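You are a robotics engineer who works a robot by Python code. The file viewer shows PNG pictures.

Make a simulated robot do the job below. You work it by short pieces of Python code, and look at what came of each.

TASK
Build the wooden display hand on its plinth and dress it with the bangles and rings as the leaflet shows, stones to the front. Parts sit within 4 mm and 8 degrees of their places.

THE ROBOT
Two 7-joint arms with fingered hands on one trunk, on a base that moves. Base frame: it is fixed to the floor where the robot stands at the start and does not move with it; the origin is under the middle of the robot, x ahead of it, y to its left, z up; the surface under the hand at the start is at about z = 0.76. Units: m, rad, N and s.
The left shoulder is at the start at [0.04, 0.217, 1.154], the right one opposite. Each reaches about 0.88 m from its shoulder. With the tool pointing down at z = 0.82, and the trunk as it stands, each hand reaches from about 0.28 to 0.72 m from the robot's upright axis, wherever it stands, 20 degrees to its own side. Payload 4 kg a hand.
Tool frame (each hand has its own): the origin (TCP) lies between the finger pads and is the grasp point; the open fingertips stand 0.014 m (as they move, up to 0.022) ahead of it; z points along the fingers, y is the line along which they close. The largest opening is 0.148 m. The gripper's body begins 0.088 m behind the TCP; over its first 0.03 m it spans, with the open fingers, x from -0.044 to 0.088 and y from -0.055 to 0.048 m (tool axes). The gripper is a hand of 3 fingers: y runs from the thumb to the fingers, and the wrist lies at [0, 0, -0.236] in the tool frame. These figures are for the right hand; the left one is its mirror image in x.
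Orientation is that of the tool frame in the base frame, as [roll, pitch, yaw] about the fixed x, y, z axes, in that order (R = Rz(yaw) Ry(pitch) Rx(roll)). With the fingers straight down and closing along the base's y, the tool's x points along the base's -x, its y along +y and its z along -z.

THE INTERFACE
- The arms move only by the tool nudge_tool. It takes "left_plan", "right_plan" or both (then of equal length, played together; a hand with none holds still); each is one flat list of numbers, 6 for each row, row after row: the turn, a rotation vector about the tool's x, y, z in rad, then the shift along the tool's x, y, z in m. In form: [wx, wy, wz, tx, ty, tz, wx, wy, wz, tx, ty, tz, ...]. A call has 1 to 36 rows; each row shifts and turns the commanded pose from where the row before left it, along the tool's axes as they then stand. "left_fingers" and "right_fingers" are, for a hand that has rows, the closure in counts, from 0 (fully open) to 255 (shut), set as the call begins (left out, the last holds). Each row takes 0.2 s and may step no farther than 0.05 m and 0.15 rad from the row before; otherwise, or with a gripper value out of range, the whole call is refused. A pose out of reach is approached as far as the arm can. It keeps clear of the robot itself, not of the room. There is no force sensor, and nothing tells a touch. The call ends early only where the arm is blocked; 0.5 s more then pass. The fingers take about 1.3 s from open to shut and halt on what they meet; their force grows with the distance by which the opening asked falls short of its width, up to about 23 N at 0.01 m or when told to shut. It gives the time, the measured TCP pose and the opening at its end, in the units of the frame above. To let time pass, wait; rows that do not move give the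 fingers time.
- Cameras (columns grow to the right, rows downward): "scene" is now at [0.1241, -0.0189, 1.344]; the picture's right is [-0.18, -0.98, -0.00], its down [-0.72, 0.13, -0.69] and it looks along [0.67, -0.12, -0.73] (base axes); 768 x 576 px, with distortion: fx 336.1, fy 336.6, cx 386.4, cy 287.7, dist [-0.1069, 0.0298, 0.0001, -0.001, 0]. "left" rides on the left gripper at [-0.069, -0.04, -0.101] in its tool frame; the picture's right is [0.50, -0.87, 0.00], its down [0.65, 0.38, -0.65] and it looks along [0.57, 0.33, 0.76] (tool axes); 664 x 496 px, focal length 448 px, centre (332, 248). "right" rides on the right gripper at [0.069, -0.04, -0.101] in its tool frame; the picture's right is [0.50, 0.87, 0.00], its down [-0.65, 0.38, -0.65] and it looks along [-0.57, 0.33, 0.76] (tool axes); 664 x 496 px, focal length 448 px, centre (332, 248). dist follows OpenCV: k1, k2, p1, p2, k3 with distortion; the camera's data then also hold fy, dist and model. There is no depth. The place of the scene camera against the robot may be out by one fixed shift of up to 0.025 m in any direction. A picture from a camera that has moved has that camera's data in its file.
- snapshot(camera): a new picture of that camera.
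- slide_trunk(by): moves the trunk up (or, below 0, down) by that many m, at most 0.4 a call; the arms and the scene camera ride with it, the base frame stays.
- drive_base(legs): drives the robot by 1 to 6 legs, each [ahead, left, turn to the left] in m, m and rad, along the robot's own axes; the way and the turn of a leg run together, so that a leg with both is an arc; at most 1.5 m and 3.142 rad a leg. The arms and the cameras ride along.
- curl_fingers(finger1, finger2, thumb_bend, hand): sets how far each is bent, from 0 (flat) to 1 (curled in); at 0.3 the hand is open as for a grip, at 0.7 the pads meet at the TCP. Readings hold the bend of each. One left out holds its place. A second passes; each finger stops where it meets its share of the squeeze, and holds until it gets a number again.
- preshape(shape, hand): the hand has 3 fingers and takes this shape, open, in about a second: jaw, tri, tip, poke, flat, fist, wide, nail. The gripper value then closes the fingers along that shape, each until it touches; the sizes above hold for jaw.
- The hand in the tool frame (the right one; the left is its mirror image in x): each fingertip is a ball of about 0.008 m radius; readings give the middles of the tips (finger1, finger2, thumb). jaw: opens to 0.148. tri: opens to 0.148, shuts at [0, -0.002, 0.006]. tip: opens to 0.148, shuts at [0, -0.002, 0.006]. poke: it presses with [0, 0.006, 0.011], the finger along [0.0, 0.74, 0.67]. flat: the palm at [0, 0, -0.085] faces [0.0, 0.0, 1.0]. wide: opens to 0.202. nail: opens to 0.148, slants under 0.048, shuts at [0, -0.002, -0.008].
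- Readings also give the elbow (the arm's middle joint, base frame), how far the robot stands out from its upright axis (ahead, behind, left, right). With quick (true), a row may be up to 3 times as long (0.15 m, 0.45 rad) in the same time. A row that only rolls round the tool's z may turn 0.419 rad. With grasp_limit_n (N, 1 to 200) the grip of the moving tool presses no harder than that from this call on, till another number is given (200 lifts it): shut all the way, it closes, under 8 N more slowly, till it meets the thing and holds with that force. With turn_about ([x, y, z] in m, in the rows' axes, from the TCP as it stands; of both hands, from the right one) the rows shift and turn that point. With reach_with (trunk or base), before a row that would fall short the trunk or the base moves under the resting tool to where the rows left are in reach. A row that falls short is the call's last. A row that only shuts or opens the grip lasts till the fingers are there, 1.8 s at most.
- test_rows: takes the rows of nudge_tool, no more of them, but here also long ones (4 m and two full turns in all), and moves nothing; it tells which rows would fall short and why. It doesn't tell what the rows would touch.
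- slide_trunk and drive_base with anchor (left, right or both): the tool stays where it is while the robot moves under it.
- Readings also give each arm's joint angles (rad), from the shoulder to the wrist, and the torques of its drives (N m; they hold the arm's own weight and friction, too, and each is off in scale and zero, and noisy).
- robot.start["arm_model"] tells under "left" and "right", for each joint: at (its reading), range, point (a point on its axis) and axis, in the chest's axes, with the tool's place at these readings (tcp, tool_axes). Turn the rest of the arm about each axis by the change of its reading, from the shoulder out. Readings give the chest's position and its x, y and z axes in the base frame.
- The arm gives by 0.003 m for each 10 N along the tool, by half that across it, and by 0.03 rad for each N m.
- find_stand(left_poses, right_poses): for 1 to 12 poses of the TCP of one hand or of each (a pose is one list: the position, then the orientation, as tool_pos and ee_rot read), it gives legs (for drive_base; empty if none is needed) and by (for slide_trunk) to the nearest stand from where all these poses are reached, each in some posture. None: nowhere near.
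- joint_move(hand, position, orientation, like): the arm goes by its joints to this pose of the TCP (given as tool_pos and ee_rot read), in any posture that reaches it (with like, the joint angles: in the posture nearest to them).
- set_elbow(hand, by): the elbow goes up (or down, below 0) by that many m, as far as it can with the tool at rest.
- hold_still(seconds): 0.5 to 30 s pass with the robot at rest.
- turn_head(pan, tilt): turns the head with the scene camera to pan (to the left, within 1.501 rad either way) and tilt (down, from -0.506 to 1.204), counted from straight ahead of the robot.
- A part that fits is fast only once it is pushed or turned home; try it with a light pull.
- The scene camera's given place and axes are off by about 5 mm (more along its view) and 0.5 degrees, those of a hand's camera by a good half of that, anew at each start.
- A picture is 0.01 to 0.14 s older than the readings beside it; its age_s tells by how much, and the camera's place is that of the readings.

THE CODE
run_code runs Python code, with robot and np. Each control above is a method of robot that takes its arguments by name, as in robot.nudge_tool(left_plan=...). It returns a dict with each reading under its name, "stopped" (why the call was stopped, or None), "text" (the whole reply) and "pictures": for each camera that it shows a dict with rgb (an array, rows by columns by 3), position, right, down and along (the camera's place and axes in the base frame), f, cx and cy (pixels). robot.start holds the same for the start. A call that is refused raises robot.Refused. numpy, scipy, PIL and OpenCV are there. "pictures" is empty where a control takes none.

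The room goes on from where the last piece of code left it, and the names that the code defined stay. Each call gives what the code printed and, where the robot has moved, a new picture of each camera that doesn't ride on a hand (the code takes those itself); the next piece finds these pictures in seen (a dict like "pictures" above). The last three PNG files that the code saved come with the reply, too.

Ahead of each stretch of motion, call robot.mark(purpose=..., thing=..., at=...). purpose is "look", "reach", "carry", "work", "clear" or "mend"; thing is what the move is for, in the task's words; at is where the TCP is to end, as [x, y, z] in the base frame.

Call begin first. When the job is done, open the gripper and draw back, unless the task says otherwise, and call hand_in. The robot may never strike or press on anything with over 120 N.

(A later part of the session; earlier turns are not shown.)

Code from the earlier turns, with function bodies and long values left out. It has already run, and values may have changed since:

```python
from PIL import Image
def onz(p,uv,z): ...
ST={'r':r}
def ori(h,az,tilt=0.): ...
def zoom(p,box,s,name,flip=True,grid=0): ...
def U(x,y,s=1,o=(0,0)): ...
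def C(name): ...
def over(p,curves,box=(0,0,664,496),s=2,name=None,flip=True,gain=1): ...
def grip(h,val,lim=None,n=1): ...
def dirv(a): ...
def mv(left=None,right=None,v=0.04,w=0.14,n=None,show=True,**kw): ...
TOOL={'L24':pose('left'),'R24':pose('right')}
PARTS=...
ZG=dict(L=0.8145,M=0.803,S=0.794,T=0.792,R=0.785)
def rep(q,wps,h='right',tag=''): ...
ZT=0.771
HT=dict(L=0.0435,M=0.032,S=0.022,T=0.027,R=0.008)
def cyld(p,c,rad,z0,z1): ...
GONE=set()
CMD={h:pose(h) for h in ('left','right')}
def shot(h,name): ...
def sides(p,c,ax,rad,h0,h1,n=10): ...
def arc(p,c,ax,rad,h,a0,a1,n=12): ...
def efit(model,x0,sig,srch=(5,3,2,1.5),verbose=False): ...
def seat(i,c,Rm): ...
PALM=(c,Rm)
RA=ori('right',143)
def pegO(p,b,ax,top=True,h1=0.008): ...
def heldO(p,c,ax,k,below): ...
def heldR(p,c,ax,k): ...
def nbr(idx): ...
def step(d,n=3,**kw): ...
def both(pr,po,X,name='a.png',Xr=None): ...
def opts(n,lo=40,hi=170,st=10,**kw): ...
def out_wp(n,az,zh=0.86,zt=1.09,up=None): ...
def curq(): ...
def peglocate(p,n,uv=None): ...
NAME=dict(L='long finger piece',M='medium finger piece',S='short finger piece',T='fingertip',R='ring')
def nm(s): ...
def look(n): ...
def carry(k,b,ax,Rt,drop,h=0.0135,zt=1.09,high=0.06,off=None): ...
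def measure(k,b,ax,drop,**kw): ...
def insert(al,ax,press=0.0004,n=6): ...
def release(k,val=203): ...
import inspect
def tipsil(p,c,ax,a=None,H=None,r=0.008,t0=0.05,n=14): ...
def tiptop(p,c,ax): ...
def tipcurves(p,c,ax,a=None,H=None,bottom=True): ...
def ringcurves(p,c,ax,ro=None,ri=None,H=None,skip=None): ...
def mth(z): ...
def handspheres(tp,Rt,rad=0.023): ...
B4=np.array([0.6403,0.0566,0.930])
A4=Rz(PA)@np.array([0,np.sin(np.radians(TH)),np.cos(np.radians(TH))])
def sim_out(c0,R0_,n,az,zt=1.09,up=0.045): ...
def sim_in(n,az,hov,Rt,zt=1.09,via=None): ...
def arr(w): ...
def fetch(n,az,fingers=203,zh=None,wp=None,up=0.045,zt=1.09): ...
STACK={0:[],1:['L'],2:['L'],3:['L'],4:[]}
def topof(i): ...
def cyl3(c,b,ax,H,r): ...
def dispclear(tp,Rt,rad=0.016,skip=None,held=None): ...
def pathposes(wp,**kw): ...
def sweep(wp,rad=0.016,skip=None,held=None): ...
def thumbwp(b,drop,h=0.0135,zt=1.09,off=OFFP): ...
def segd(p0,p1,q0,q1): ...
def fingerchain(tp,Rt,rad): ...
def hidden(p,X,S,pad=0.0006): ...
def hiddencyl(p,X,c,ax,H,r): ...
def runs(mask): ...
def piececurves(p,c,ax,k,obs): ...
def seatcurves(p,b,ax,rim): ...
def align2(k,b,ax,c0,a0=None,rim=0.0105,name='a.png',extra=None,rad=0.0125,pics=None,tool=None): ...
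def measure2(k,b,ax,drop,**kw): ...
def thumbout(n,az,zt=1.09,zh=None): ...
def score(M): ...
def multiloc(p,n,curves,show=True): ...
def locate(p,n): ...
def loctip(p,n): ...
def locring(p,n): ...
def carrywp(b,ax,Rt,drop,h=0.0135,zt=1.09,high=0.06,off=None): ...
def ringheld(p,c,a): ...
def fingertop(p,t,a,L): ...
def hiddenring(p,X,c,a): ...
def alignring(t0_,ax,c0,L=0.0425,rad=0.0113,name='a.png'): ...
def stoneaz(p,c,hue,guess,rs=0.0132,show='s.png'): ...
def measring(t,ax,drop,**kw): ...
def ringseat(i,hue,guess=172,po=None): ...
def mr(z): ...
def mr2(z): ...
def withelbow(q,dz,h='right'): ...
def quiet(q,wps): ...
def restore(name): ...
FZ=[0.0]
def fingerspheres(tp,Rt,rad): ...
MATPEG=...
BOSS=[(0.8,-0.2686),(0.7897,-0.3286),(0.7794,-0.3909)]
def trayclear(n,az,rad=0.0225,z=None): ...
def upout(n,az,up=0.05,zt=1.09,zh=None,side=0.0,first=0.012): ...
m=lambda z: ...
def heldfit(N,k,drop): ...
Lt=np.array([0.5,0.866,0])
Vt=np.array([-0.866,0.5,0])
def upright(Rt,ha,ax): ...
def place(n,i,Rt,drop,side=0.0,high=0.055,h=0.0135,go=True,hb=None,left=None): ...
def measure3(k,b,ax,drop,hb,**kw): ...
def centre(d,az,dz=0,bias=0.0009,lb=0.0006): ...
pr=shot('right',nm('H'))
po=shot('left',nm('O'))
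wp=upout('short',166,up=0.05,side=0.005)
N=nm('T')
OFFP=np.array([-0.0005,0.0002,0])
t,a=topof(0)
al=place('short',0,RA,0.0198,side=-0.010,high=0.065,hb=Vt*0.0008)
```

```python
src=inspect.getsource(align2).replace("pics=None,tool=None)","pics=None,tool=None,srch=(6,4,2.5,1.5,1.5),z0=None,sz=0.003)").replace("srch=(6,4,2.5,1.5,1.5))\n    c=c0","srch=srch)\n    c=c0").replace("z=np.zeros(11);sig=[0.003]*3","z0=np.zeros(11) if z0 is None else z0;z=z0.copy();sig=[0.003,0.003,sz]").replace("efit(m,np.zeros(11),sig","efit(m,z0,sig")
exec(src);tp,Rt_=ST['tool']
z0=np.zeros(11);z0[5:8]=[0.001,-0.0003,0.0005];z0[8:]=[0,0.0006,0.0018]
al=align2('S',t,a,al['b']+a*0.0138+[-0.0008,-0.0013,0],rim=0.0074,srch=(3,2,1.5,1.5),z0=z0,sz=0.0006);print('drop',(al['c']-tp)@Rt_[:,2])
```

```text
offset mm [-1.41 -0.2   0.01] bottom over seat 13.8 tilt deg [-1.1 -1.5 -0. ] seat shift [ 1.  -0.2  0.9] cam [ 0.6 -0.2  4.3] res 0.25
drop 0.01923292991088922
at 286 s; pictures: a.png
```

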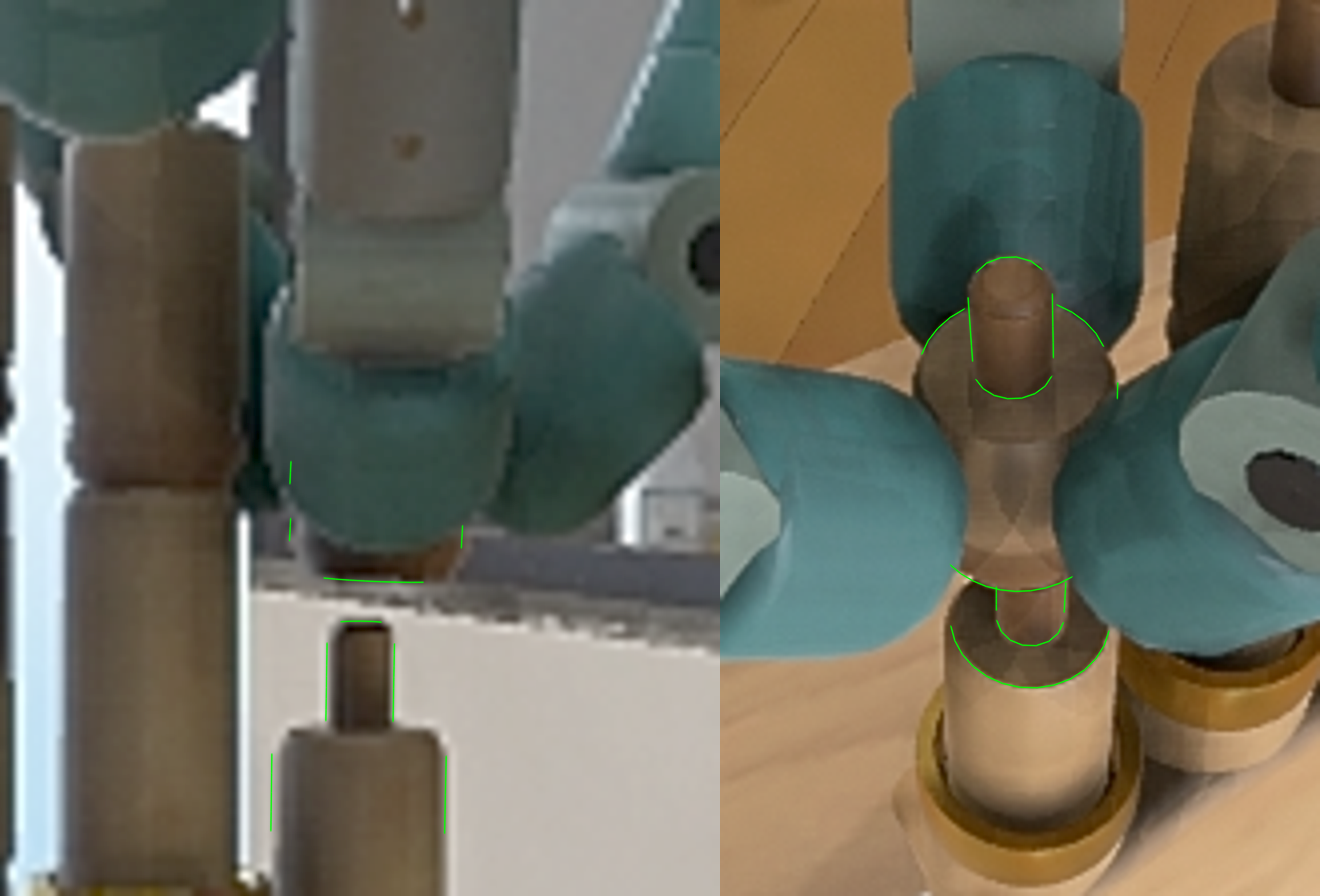

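```python
al['lat']=np.array([-0.0015,-0.0006,0]);r=insert(al,a,press=0.0007)
```

```text
t=287.2 n=6 right p=[ 0.6309 -0.0279  1.0166] err mm [-0.2 -1.3  1.2] mrad [ 2.  0. -1.] w=0.0120 q=[ 1.15  1.09 -1.12  2.16 -2.44  2.15  0.8 ] el=[ 0.699 -0.297  1.215]
dtorque [-0.4 -0.9 -1.1  0.  -0.2  0.1  0.1]
at 287 s; pictures: scene, a.png
```

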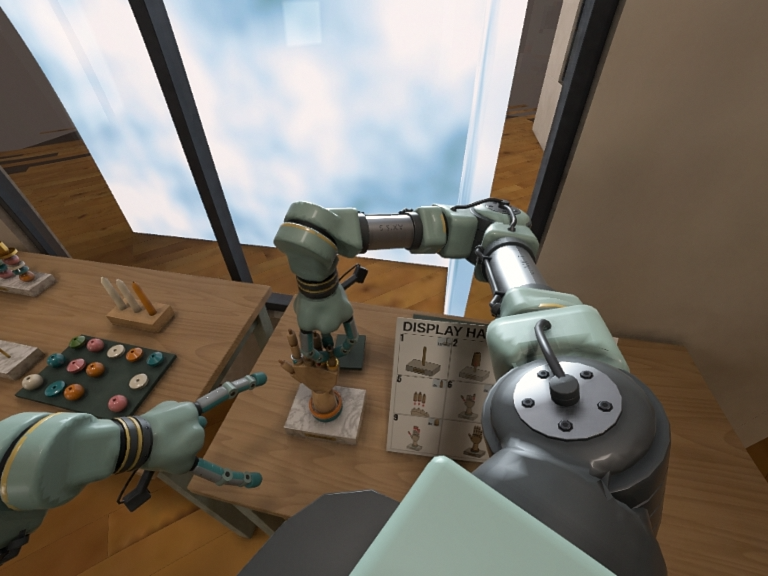

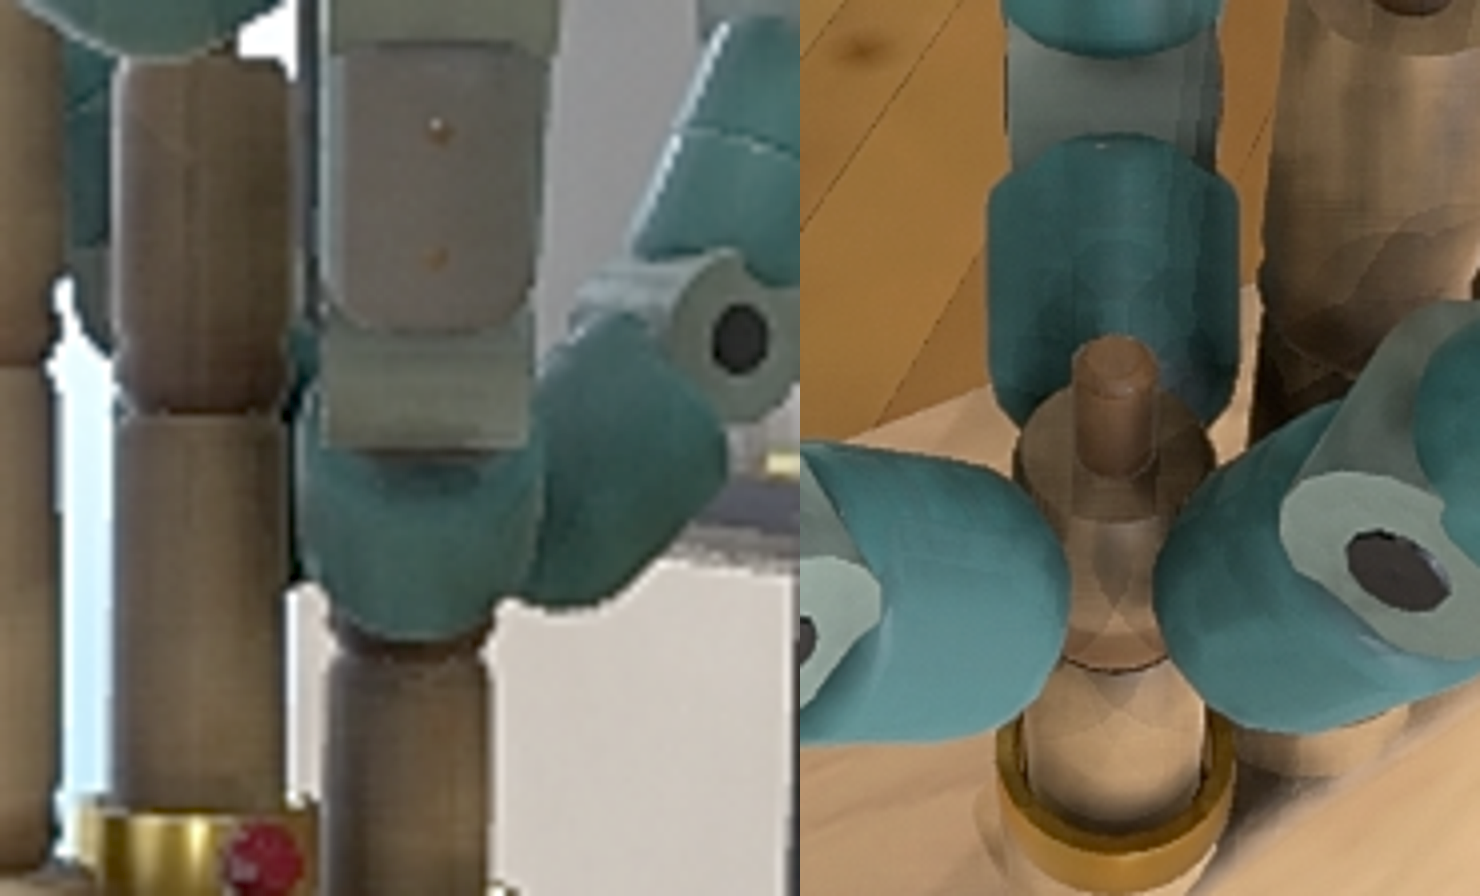

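```python
r=release('S',205);STACK[0].append('S')
pr=shot('right',nm('H'));po=shot('left',nm('O'));both(pr,po,t+a*0.018)
print('strut foot',onz(C('T38'),U(960,174,2),0.762),'plate edge',onz(C('T38'),U(1070,212,2),0.76),onz(C('T38'),U(305,133,2),0.76),'other strut',onz(C('T77'),U(32,636,2),0.762))
p=C('T105')
for n in ['tipB','tipD']: loctip(p,n)
loctip(C('T97'),'tipE')
ZG['T']=0.7945
for order in (['tipE','tipD','tipC','tipB','tipA'],):
    G=set(GONE)
    for n in order: opts(n,60,180,10);GONE.add(n)
    GONE.clear();GONE.update(G)
t2,a2=topof(2)
for drop in (0.019,0.020,0.021): print(drop,[(az,[dispclear(t2+a2*drop,ori('right',az),rr,2)[0] for rr in (0.013,0.017,0.022)]) for az in (165,173,181,190)])
```

```text
t 288.3 None right p [0.6307, -0.0266, 1.0164] w 0.0289 [[0.0194, 0.0109, 0.006], [-0.0189, 0.0113, 0.0066], [-0.0002, -0.0225, 0.0057]]
strut foot [ 0.7235 -0.2337  0.762 ] plate edge [ 0.7382 -0.2042  0.76  ] [ 0.7128 -0.437   0.76  ] other strut [ 0.6951 -0.4853  0.762 ]
tipB [ 0.7939 -0.3063  0.0002] res 0.55 score 1.02
tipD [ 0.8211 -0.3353 -0.0001] res 0.23 score 0.87
tipE [ 0.8564 -0.3331  0.0001] res 0.22 score 0.85
tipE [(60, -10.1, 'tipD'), (70, -10.1, 'tipD'), (80, -8.1, 'tipD'), (90, -2.5, 'tipD'), (100, -2.0, 'med3'), (110, -1.6, 'med3'), (120, 0.7, 'med3'), (130, 4.2, 'med3'), (140, 3.1, 'peg'), (150, 0.9, 'peg'), (160, -4.1, 'tipD'), (170, -9.8, 'tipD')]
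tipD [(60, -5.2, 'tipC'), (70, -10.1, 'tipC'), (80, -10.1, 'tipC'), (90, -10.1, 'tipC'), (100, -5.7, 'tipC'), (110, -3.4, 'tipB'), (120, -8.1, 'tipB'), (130, -10.1, 'tipB'), (140, -7.9, 'tipB'), (150, -3.1, 'tipB'), (160, 0.5, 'boss'), (170, 0.4, 'tipC')]
tipC [(60, -1.2, 'tipB'), (70, -4.6, 'tipB'), (80, -6.9, 'tipB'), (90, -4.4, 'tipB'), (100, -0.3, 'tipB'), (110, 0.9, 'boss'), (120, 1.9, 'boss'), (130, 1.6, 'tipD'), (140, 0.5, 'tipD'), (150, 1.4, 'tipD'), (160, 2.9, 'boss'), (170, 1.5, 'boss')]
tipB [(60, 3.0, 'boss'), (70, 2.3, 'boss'), (80, 1.4, 'boss'), (90, 1.6, 'boss'), (100, 1.5, 'boss'), (110, 0.7, 'boss'), (120, 0.5, 'boss'), (130, 0.5, 'boss'), (140, 0.5, 'boss'), (150, 0.5, 'boss'), (160, 0.7, 'boss'), (170, 1.6, 'boss')]
tipA [(60, 3.5, 'boss'), (70, 1.9, 'boss'), (80, 0.9, 'boss'), (90, 0.5, 'boss'), (100, 0.5, 'boss'), (110, 0.5, 'boss'), (120, -0.1, 'long2'), (130, 0.9, 'boss'), (140, 2.0, 'boss'), (150, 3.6, 'boss'), (160, 5.6, 'boss'), (170, 5.4, 'boss')]
0.019 [(165, [-0.0003, -0.0006, 0.0006]), (173, [0.0013, 0.0013, 0.0028]), (181, [0.0006, 0.0003, 0.0012]), (190, [-0.0004, -0.001, -0.0005])]
0.02 [(165, [0.0005, 0.0003, 0.0013]), (173, [0.002, 0.002, 0.0034]), (181, [0.0015, 0.0012, 0.002]), (190, [0.0005, 0.0, 0.0005])]
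0.021 [(165, [0.0014, 0.0011, 0.0021]), (173, [0.0027, 0.0028, 0.0041]), (181, [0.0024, 0.002, 0.0029]), (190, [0.0014, 0.001, 0.0014])]
at 288 s; pictures: scene, a.png
```

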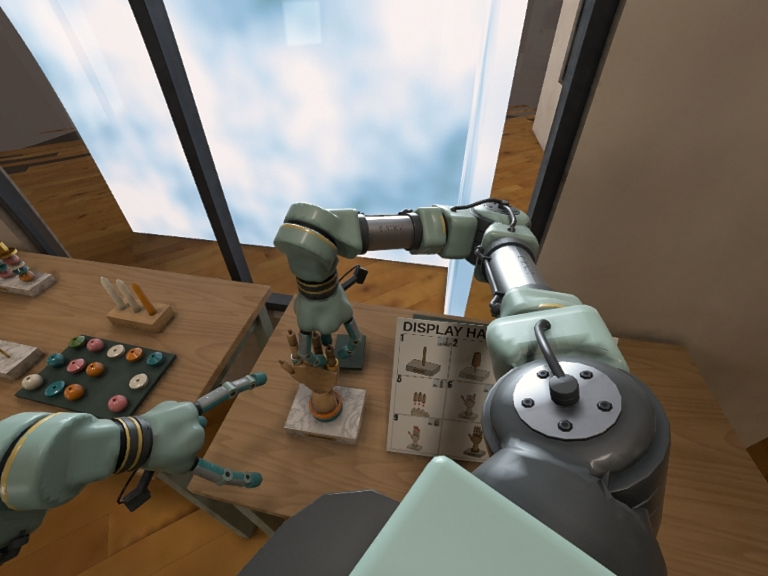

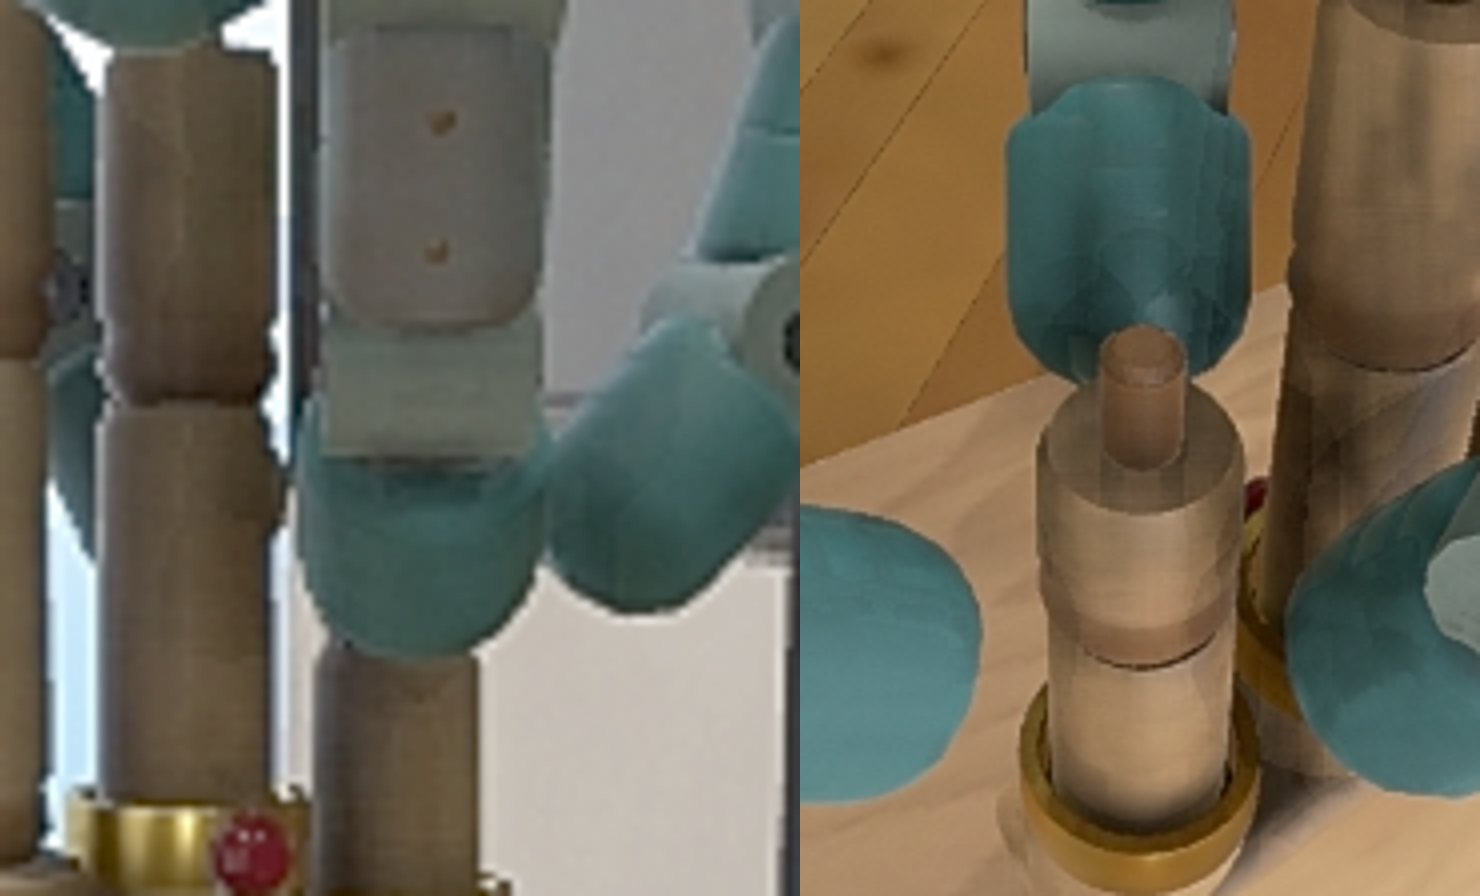

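```python
PARTS.update(tipA=(0.8178,-0.2519,'T'),tipB=(0.7953,-0.3076,'T'),tipC=(0.7875,-0.3512,'T'),tipD=(0.8223,-0.3377,'T'),tipE=(0.8567,-0.3356,'T'))
MATPEG+= [(0.8862,-0.346),(0.829,-0.3797),(0.871,-0.432)]
def tipclear(n,az,present,rad=0.0198,z=0.7943):
    x,y,k=PARTS[n];FZ[0]=0.002;bt=(1,'');bp=(1,'')
    for rd in (rad,0.016,0.0125):
        for c,rr in fingerspheres(np.array([x,y,z]),ori('right',az),rd):
            for m in present:
                if m==n: continue
                a_,b_,_=PARTS[m];d=min(cyld(c,(a_,b_),0.008,ZT,ZT+0.016),cyld(c,(a_,b_),0.0062,ZT,ZT+0.0215),cyld(c,(a_,b_),0.003,ZT,ZT+0.0256));bt=min(bt,(round(d-rr,4),m))
            for a_ in MATPEG: bp=min(bp,(round(cyld(c,a_,0.0027,ZT,ZT+0.007)-rr,4),'peg'))
            for a_ in BOSS: bp=min(bp,(round(cyld(c,a_,0.008,ZT,ZT+0.0045)-rr,4),'boss'))
    FZ[0]=0.0;return bt,bp
def showtip(n,present,lo=70,hi=190,st=10):
    print(n,'|',' '.join('%d:%.1f/%.1f'%(az,min(99,r_[0][0]*1000),r_[1][0]*1000) for az in range(lo,hi,st) for r_ in [tipclear(n,az,present)]))
ALL=['tipA','tipB','tipC','tipD','tipE']
for n in ALL: showtip(n,ALL)
print('without A,E');[showtip(n,['tipB','tipC','tipD']) for n in ['tipB','tipC','tipD']]
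print('without A,E,B');[showtip(n,['tipC','tipD']) for n in ['tipC','tipD']]
showtip('tipD',[]);showtip('tipC',[]);showtip('tipE',[])
```

```text
tipA | 70:33.3/2.5 80:28.2/1.4 90:22.8/1.3 100:17.4/1.3 110:12.6/1.3 120:9.4/1.3 130:8.5/1.7 140:10.4/3.1 150:14.4/4.9 160:19.4/7.0 170:24.9/6.2 180:30.1/4.3
tipB | 70:-7.3/4.5 80:-5.6/3.6 90:-1.1/3.5 100:3.1/2.2 110:6.7/1.4 120:1.6/1.3 130:-2.3/1.3 140:-4.3/1.3 150:-2.3/1.3 160:1.7/1.4 170:0.6/2.2 180:-3.6/3.5
tipC | 70:-2.3/1.3 80:-4.3/1.3 90:-2.3/1.3 100:1.7/1.3 110:2.8/1.4 120:-1.8/2.5 130:-6.3/4.0 140:-8.7/4.3 150:-7.2/5.0 160:-3.1/3.8 170:1.6/2.3 180:1.6/1.4
tipD | 70:-6.3/3.9 80:-8.7/2.2 90:-7.2/0.5 100:-3.1/-0.6 110:-7.4/-1.2 120:-9.8/-1.2 130:-9.8/-1.2 140:-6.0/-0.8 150:-1.1/0.3 160:2.8/1.5 170:2.8/1.6 180:-1.8/2.2
tipE | 70:-9.8/-1.2 80:-6.0/-0.9 90:-1.1/0.3 100:2.8/0.0 110:7.0/0.6 120:10.7/2.7 130:9.7/5.7 140:5.8/4.5 150:1.7/2.3 160:-2.4/0.5 170:-7.4/-0.8 180:-9.8/-1.2
without A,E
tipB | 70:-7.3/4.5 80:-5.6/3.6 90:-1.1/3.5 100:3.1/2.2 110:6.7/1.4 120:1.6/1.3 130:-2.3/1.3 140:-4.3/1.3 150:-2.3/1.3 160:1.7/1.4 170:0.6/2.2 180:-3.6/3.5
tipC | 70:-2.3/1.3 80:-4.3/1.3 90:-2.3/1.3 100:1.7/1.3 110:2.8/1.4 120:-1.8/2.5 130:-6.3/4.0 140:-8.7/4.3 150:-7.2/5.0 160:-3.1/3.8 170:1.6/2.3 180:1.6/1.4
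tipD | 70:-6.3/3.9 80:-8.7/2.2 90:-7.2/0.5 100:-3.1/-0.6 110:0.6/-1.2 120:-3.6/-1.2 130:-7.3/-1.2 140:-5.6/-0.8 150:-1.1/0.3 160:3.1/1.5 170:2.8/1.6 180:-1.8/2.2
without A,E,B
tipC | 70:10.1/1.3 80:13.9/1.3 90:11.1/1.3 100:7.0/1.3 110:2.8/1.4 120:-1.8/2.5 130:-6.3/4.0 140:-8.7/4.3 150:-7.2/5.0 160:-3.1/3.8 170:1.6/2.3 180:5.9/1.4
tipD | 70:-6.3/3.9 80:-8.7/2.2 90:-7.2/0.5 100:-3.1/-0.6 110:1.6/-1.2 120:5.9/-1.2 130:10.1/-1.2 140:13.9/-0.8 150:11.1/0.3 160:7.0/1.5 170:2.8/1.6 180:-1.8/2.2
tipD | 70:99.0/3.9 80:99.0/2.2 90:99.0/0.5 100:99.0/-0.6 110:99.0/-1.2 120:99.0/-1.2 130:99.0/-1.2 140:99.0/-0.8 150:99.0/0.3 160:99.0/1.5 170:99.0/1.6 180:99.0/2.2
tipC | 70:99.0/1.3 80:99.0/1.3 90:99.0/1.3 100:99.0/1.3 110:99.0/1.4 120:99.0/2.5 130:99.0/4.0 140:99.0/4.3 150:99.0/5.0 160:99.0/3.8 170:99.0/2.3 180:99.0/1.4
tipE | 70:99.0/-1.2 80:99.0/-0.9 90:99.0/0.3 100:99.0/0.0 110:99.0/0.6 120:99.0/2.7 130:99.0/5.7 140:99.0/4.5 150:99.0/2.3 160:99.0/0.5 170:99.0/-0.8 180:99.0/-1.2
at 288 s; pictures: none, as the robot has not moved
```

```python
NAME['T']='fingertip piece';ZG['T']=0.7955;OFFM=np.array([0.0,0.0006,0])
wp=upout('tipA',163,up=0.065,side=-0.008);sweep(wp,rad=0.022,skip=0)
wp=wp[:-2]+[(np.array(w[0],float)+OFFM,)+tuple(w[1:]) for w in wp[-2:]]
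x,y,k=PARTS['tipA'];robot.mark(purpose="reach", thing=NAME[k], at=[float(x),float(y),ZG[k]]);rep(curq(),wp,tag='pred')
r=mv(right=wp,left=[(CMD['left'][0]+[-0.008,0.0057,0.03],None)],right_fingers=205)
d,tp=look('tipA')
po=shot('left',nm('O'));zoom(po,(130,60,500,400),3,'f.png');0
```

```text
rows 19 display (0.0057, 1) left 0.046
pred q [ 0.87  1.36 -1.59  1.38 -1.85  1.   -0.07] el [ 0.67  -0.403  1.214] leaf 0.105 marg [1.63 0.94 0.97 0.35 0.42 0.56 2.2 ] err 0.0000
t=292.7 n=19 left p=[0.4789 0.1065 1.0331] err mm [-1.2 -1.9  0.3] mrad [2. 3. 1.] w=0.1479 q=[ 1.04  0.3  -1.13  2.   -2.39  1.54  1.61] el=[0.12  0.31  1.111]
t=292.7 n=19 right p=[ 0.8183 -0.2521  0.7952] err mm [ 0.5 -0.8 -0.3] mrad [-1.  1. -2.] w=0.0294 q=[ 0.87  1.38 -1.58  1.4  -1.85  0.99 -0.06] el=[ 0.668 -0.407  1.219]
tipA [ 0.8168 -0.2528  0.0002] res 0.29 score 1.00
T121 part minus grip mm [-1.6 -0.1] tcp z 0.7943
at 293 s; pictures: scene, r.png, f.png
```

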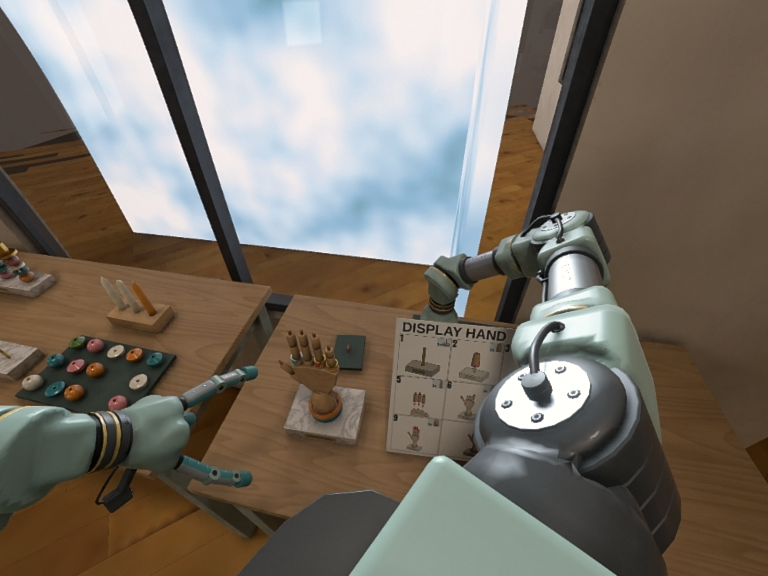

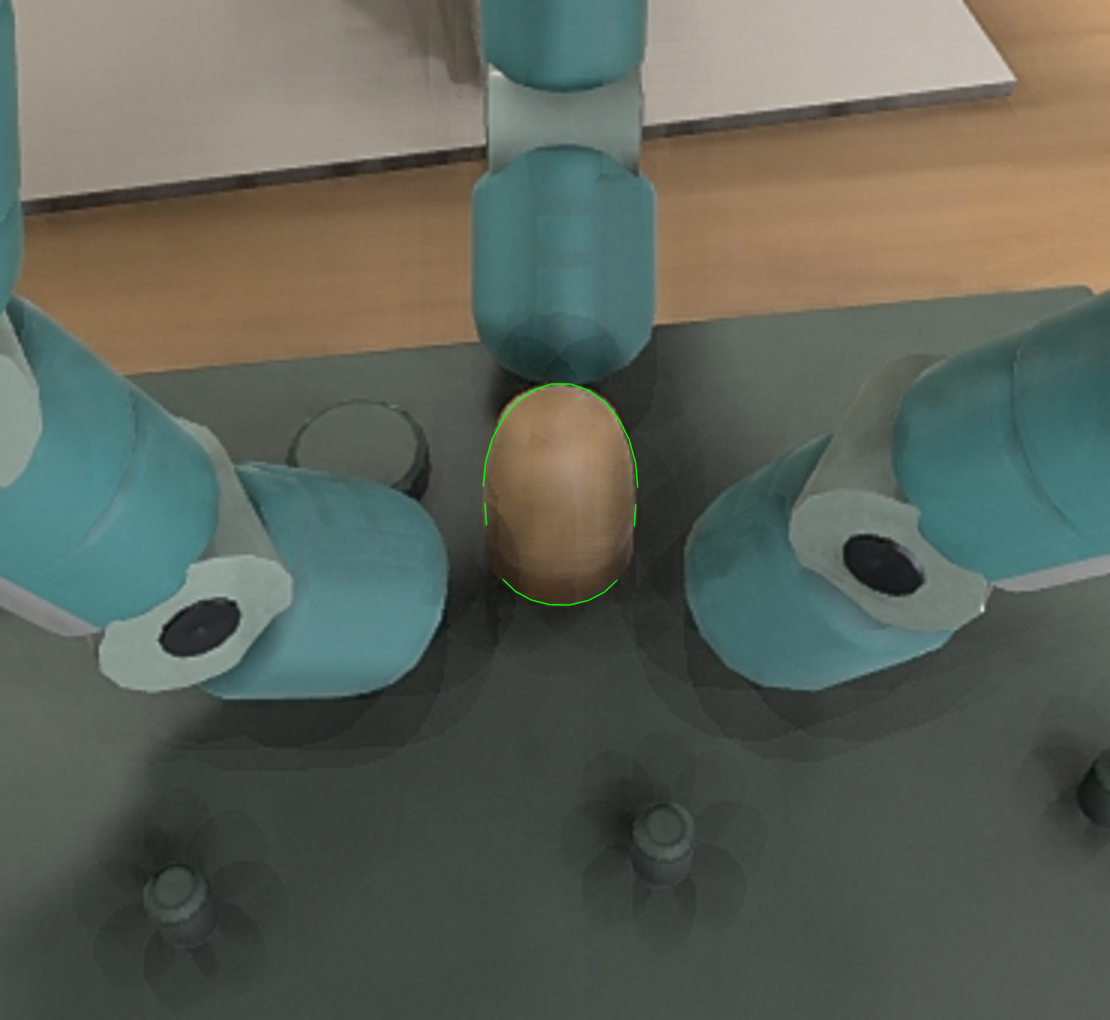

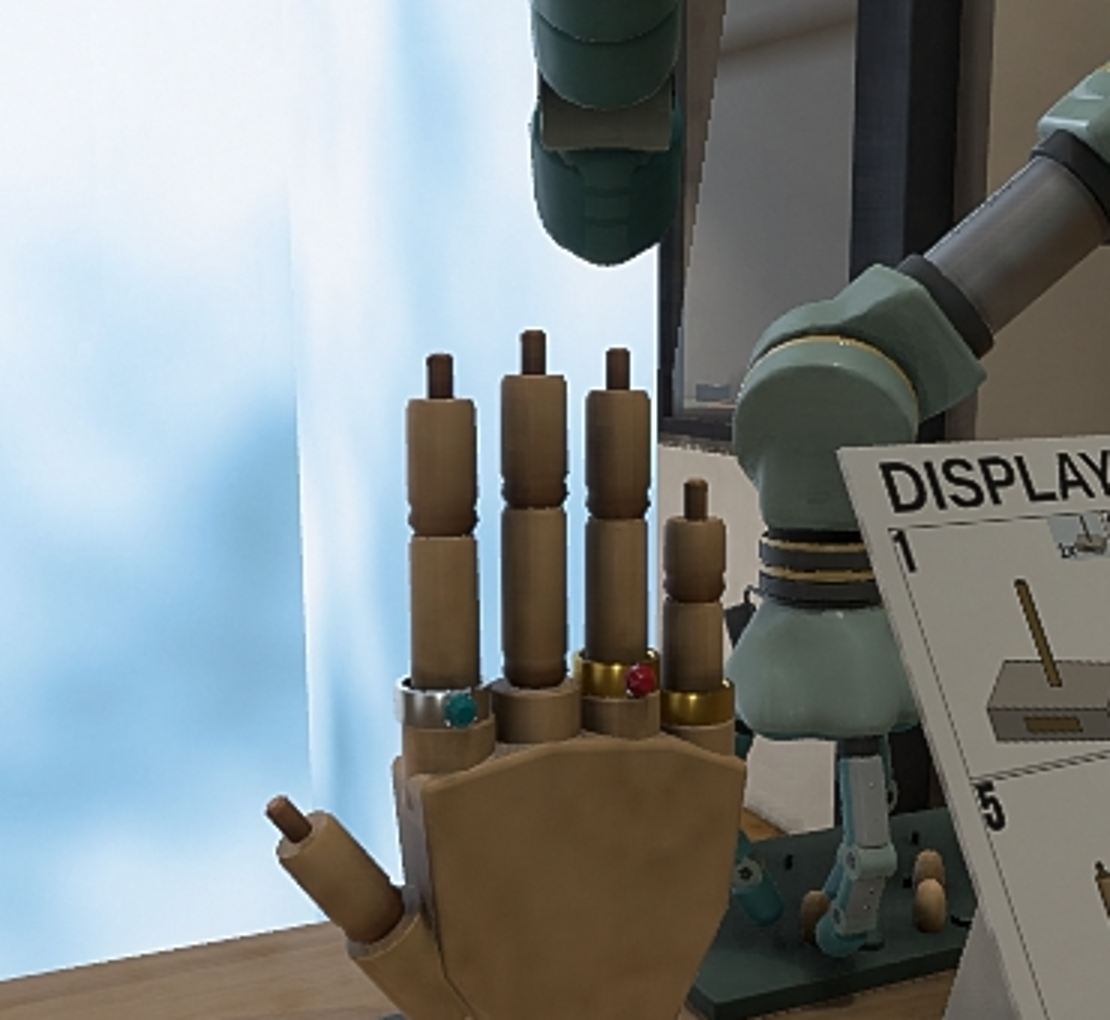

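```python
TOPS={};cvs=[]
def fittop(po,i):
    t,a=topof(i);v=t-po['position'];v/=np.linalg.norm(v);l=np.cross(v,a);l/=np.linalg.norm(l);best=None
    m=lambda z:[(po,cv) for c in [t+l*z[0]+a*z[1]] for cv in pegO(po,c,a)+sides(po,c,a,0.0078,-0.012,-0.002,6)+([arc(po,c,a,0.0068,0,-80,-35,4),arc(po,c,a,0.0068,0,35,80,4)] if i in(1,2,3) else [])]
    for s0 in (-0.002,0,0.002):
        for s1 in (-0.002,0,0.002):
            z,e=efit(m,[s0,s1],[0.002,0.002],srch=(3,1.5));sc=score(m(z))
            if best is None or sc>best[0]: best=(sc,z)
    z=best[1];print(i,'right %.1f up %.1f'%tuple(z*1000));return t+l*z[0]+a*z[1],[cv for _,cv in m(z)]
for i in range(5): TOPS[i],cv=fittop(po,i);cvs+=cv
over(po,[(c_,1) for c_ in cvs],(200,150,400,380),5,'f.png');
r=grip('right',255,8);N=nm('T');p1=shot('right',N)
over(p1,[],(250,210,430,390),5,'r.png',gain=1.4);0
```

```text
0 right -0.1 up 0.1
1 right 0.1 up 0.4
2 right 0.5 up 0.2
3 right -0.1 up 0.3
4 right -0.1 up -0.3
t 294.0 None right p [0.8185, -0.252, 0.7952] w 0.013 [[0.0099, 0.0066, 0.0041], [-0.0114, 0.0069, 0.0052], [-0.0001, -0.0143, 0.0045]]
at 294 s; pictures: scene, f.png, r.png
```

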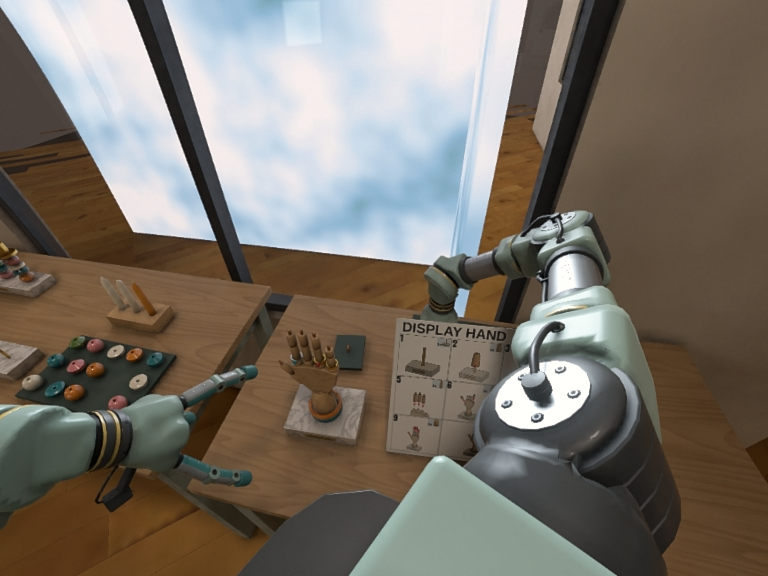

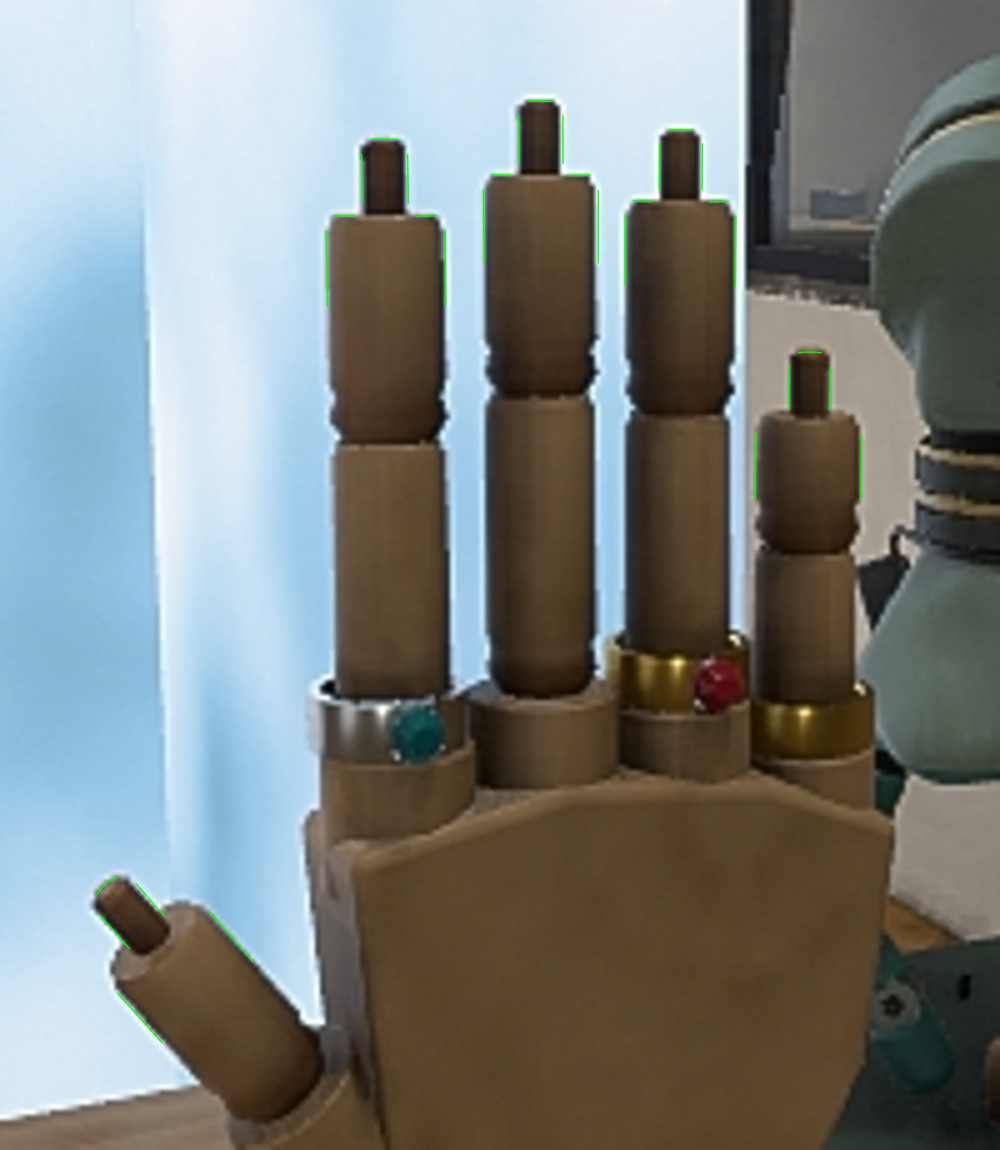

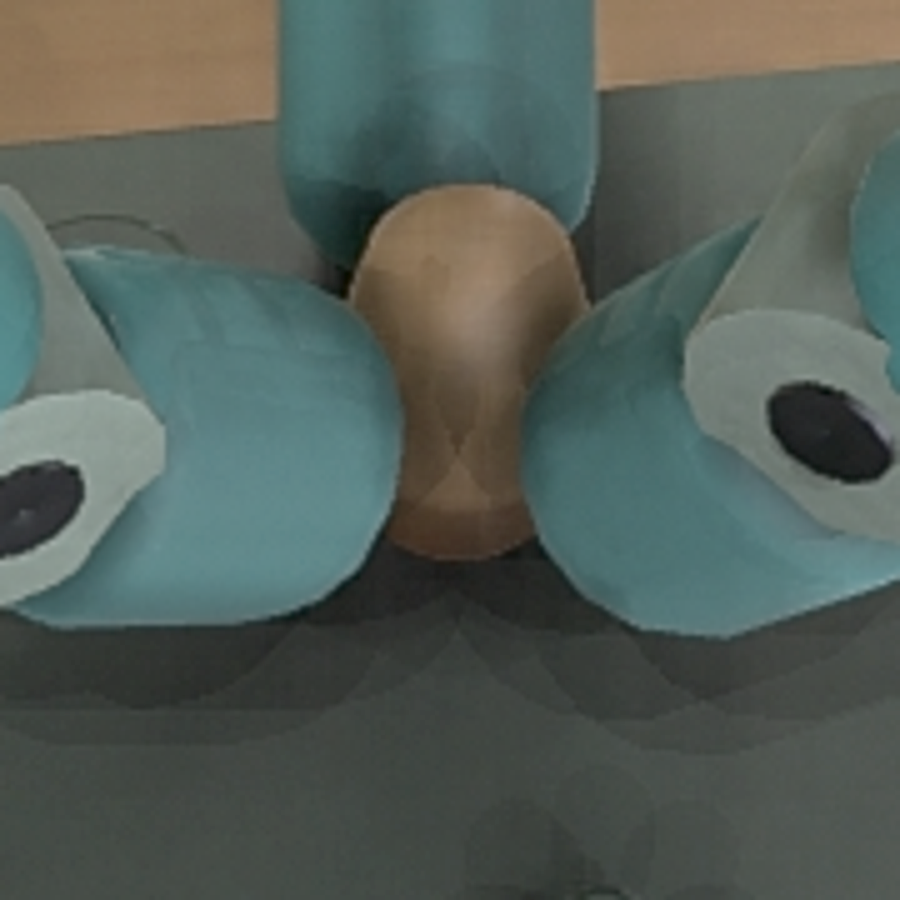

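```python
t,a=topof(2);robot.mark(purpose="carry", thing=NAME['T'], at=[float(v) for v in t+a*0.02])
r=step([0,0,0.018],n=3);print(r['right_fingertips'])
N=nm('T');p2=shot('right',N)
Image.fromarray(np.hstack([over(p1,[],(250,210,430,390),5,gain=1.4),over(p2,[],(250,210,430,390),5,gain=1.4)])).save('f.png')
hb,ha=heldfit(N,'T',0.0235)
```

```text
t=295.0 n=3 right p=[ 0.8177 -0.252   0.8137] err mm [-0.1 -0.7  0.2] mrad [-3. -0. -2.] w=0.0131 q=[ 0.89  1.41 -1.57  1.44 -1.88  1.04 -0.06] el=[ 0.667 -0.413  1.228]
[[0.0099, 0.0066, 0.0041], [-0.0114, 0.0069, 0.0052], [-0.0001, -0.0143, 0.0045]]
held bottom (tool) mm [-0.6 -0.6 21.3] tilt across -0.4 along 0.6 score 1.21
at 295 s; pictures: scene, f.png, r.png
```

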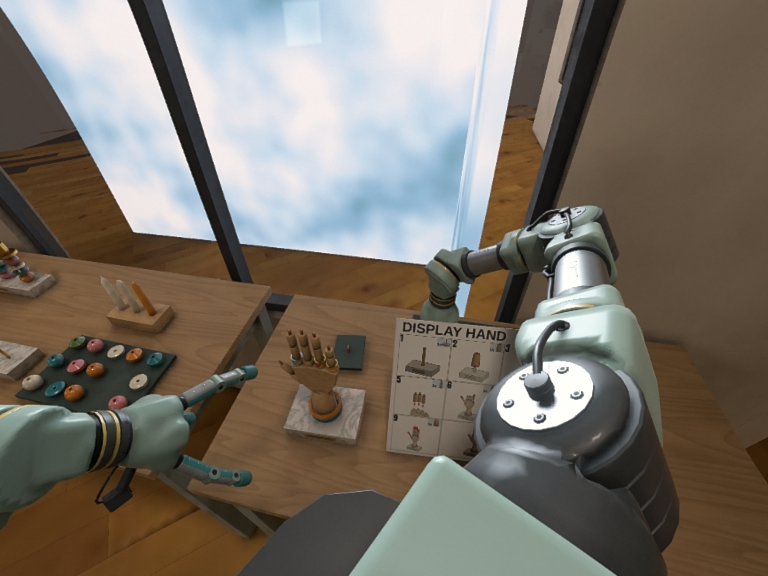

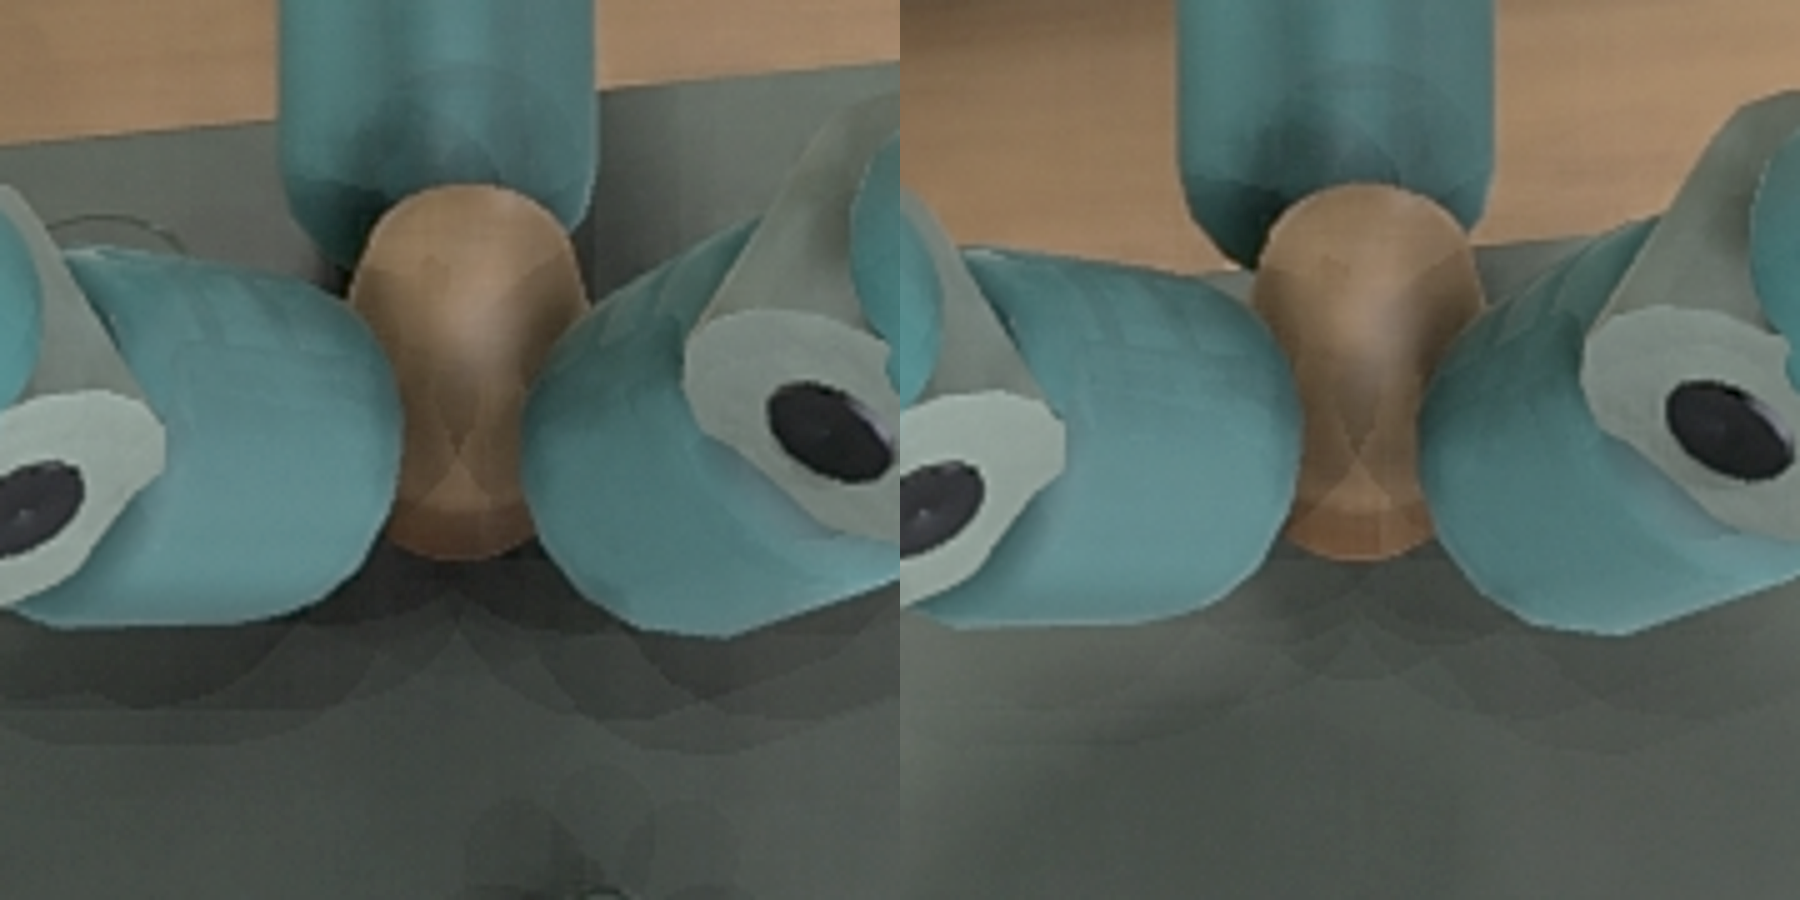

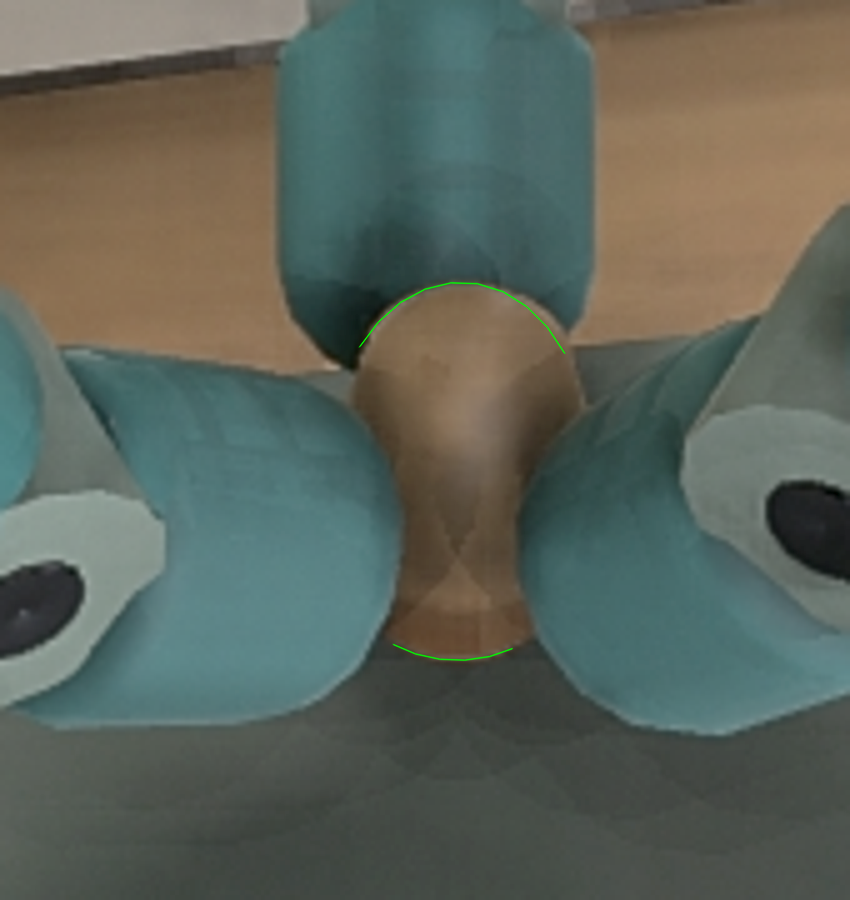

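```python
def topof(i):
    b,ax=(B4,A4) if i==4 else seat(i,*PALM)
    return b+ax*sum(HT[k] for k in STACK[i]),ax
def place(n,i,Rt,drop,side=0.0,high=0.04,h=0.0135,go=True,hb=None,left=None,lift=0.05):
    k=PARTS[n][2];GONE.add(n);t,a=topof(i);s=dirv(83)*side;hb=np.zeros(3) if hb is None else np.array([hb[0],hb[1],0])
    c0,R0_=CMD['right'];hov=t+a*h-Rt@(hb+[0,0,drop])+OFFP+s*0.15;zt=1.10
    via=hov+a*high+s;via[2]=max(via[2],zt)
    wp=[(c0+[0,0,lift],R0_,0.01),([c0[0],c0[1],zt],R0_,0.06),(via,Rt,0.025),(hov,Rt)]
    sweep(wp,rad=0.013,skip=i,held=drop);rep(curq(),wp,tag='pred');print('seated clearance',dispclear(hov-a*h-OFFP-s*0.15,Rt,0.013,i),dispclear(hov-a*h-OFFP-s*0.15,Rt,0.02,i))
    if not go: return
    robot.mark(purpose="carry", thing=NAME[k], at=[float(v) for v in hov-a*h])
    mv(right=wp,left=left);return measure3(k,t,a,drop,hb,rim=0.0074)
def measure3(k,b,ax,drop,hb,**kw):
    N=nm('H');pr=shot('right',N);po=shot('left',nm('O'));tp,Rt=TOOL[N];ST['pics']=(pr,po);ST['tool']=(tp,Rt)
    z0=np.zeros(11);z0[8:]=[0.001,0,0.002]
    al=align2(k,b,ax,tp+Rt@(hb+[0,0,drop])+[0.001,0,0],z0=z0,srch=(4,2.5,1.5,1.5),sz=0.0015,**kw);print('drop %.4f'%((al['c']-tp)@Rt[:,2]),'cmd offset',np.round((CMD['right'][0]-al['lat']-ax*al['h']+Rt@(hb+[0,0,drop])-b)*1000,1));return al
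al=place('tipA',2,ori('right',173),0.0198,hb=-Lt*0.0008,lift=0.03)
```

```text
rows 19 display (0.0132, 1) left 0.053
pred q [ 1.34  0.95 -1.11  2.02 -2.48  2.39  0.13] el [ 0.707 -0.24   1.24 ] leaf 0.114 marg [1.52 0.94 0.99 0.49 0.38 0.4  2.58] err 0.0000
seated clearance (0.0015, 1) (0.0024, 1)
t=299.1 n=19 right p=[0.6339 0.0167 1.088 ] err mm [-1.1 -0.1  1.3] mrad [0. 1. 5.] w=0.0127 q=[ 1.38  0.97 -1.16  2.03 -2.42  2.34  0.17] el=[ 0.706 -0.245  1.253]
offset mm [-0.76  1.32  0.02] bottom over seat 13.5 tilt deg [-0.7 -0.4 -0. ] seat shift [0.5 0.1 0.6] cam [2.  0.4 1.7] res 0.27
drop 0.0205 cmd offset [ 0.2 -1.1 -0. ]
at 299 s; pictures: scene, a.png
```

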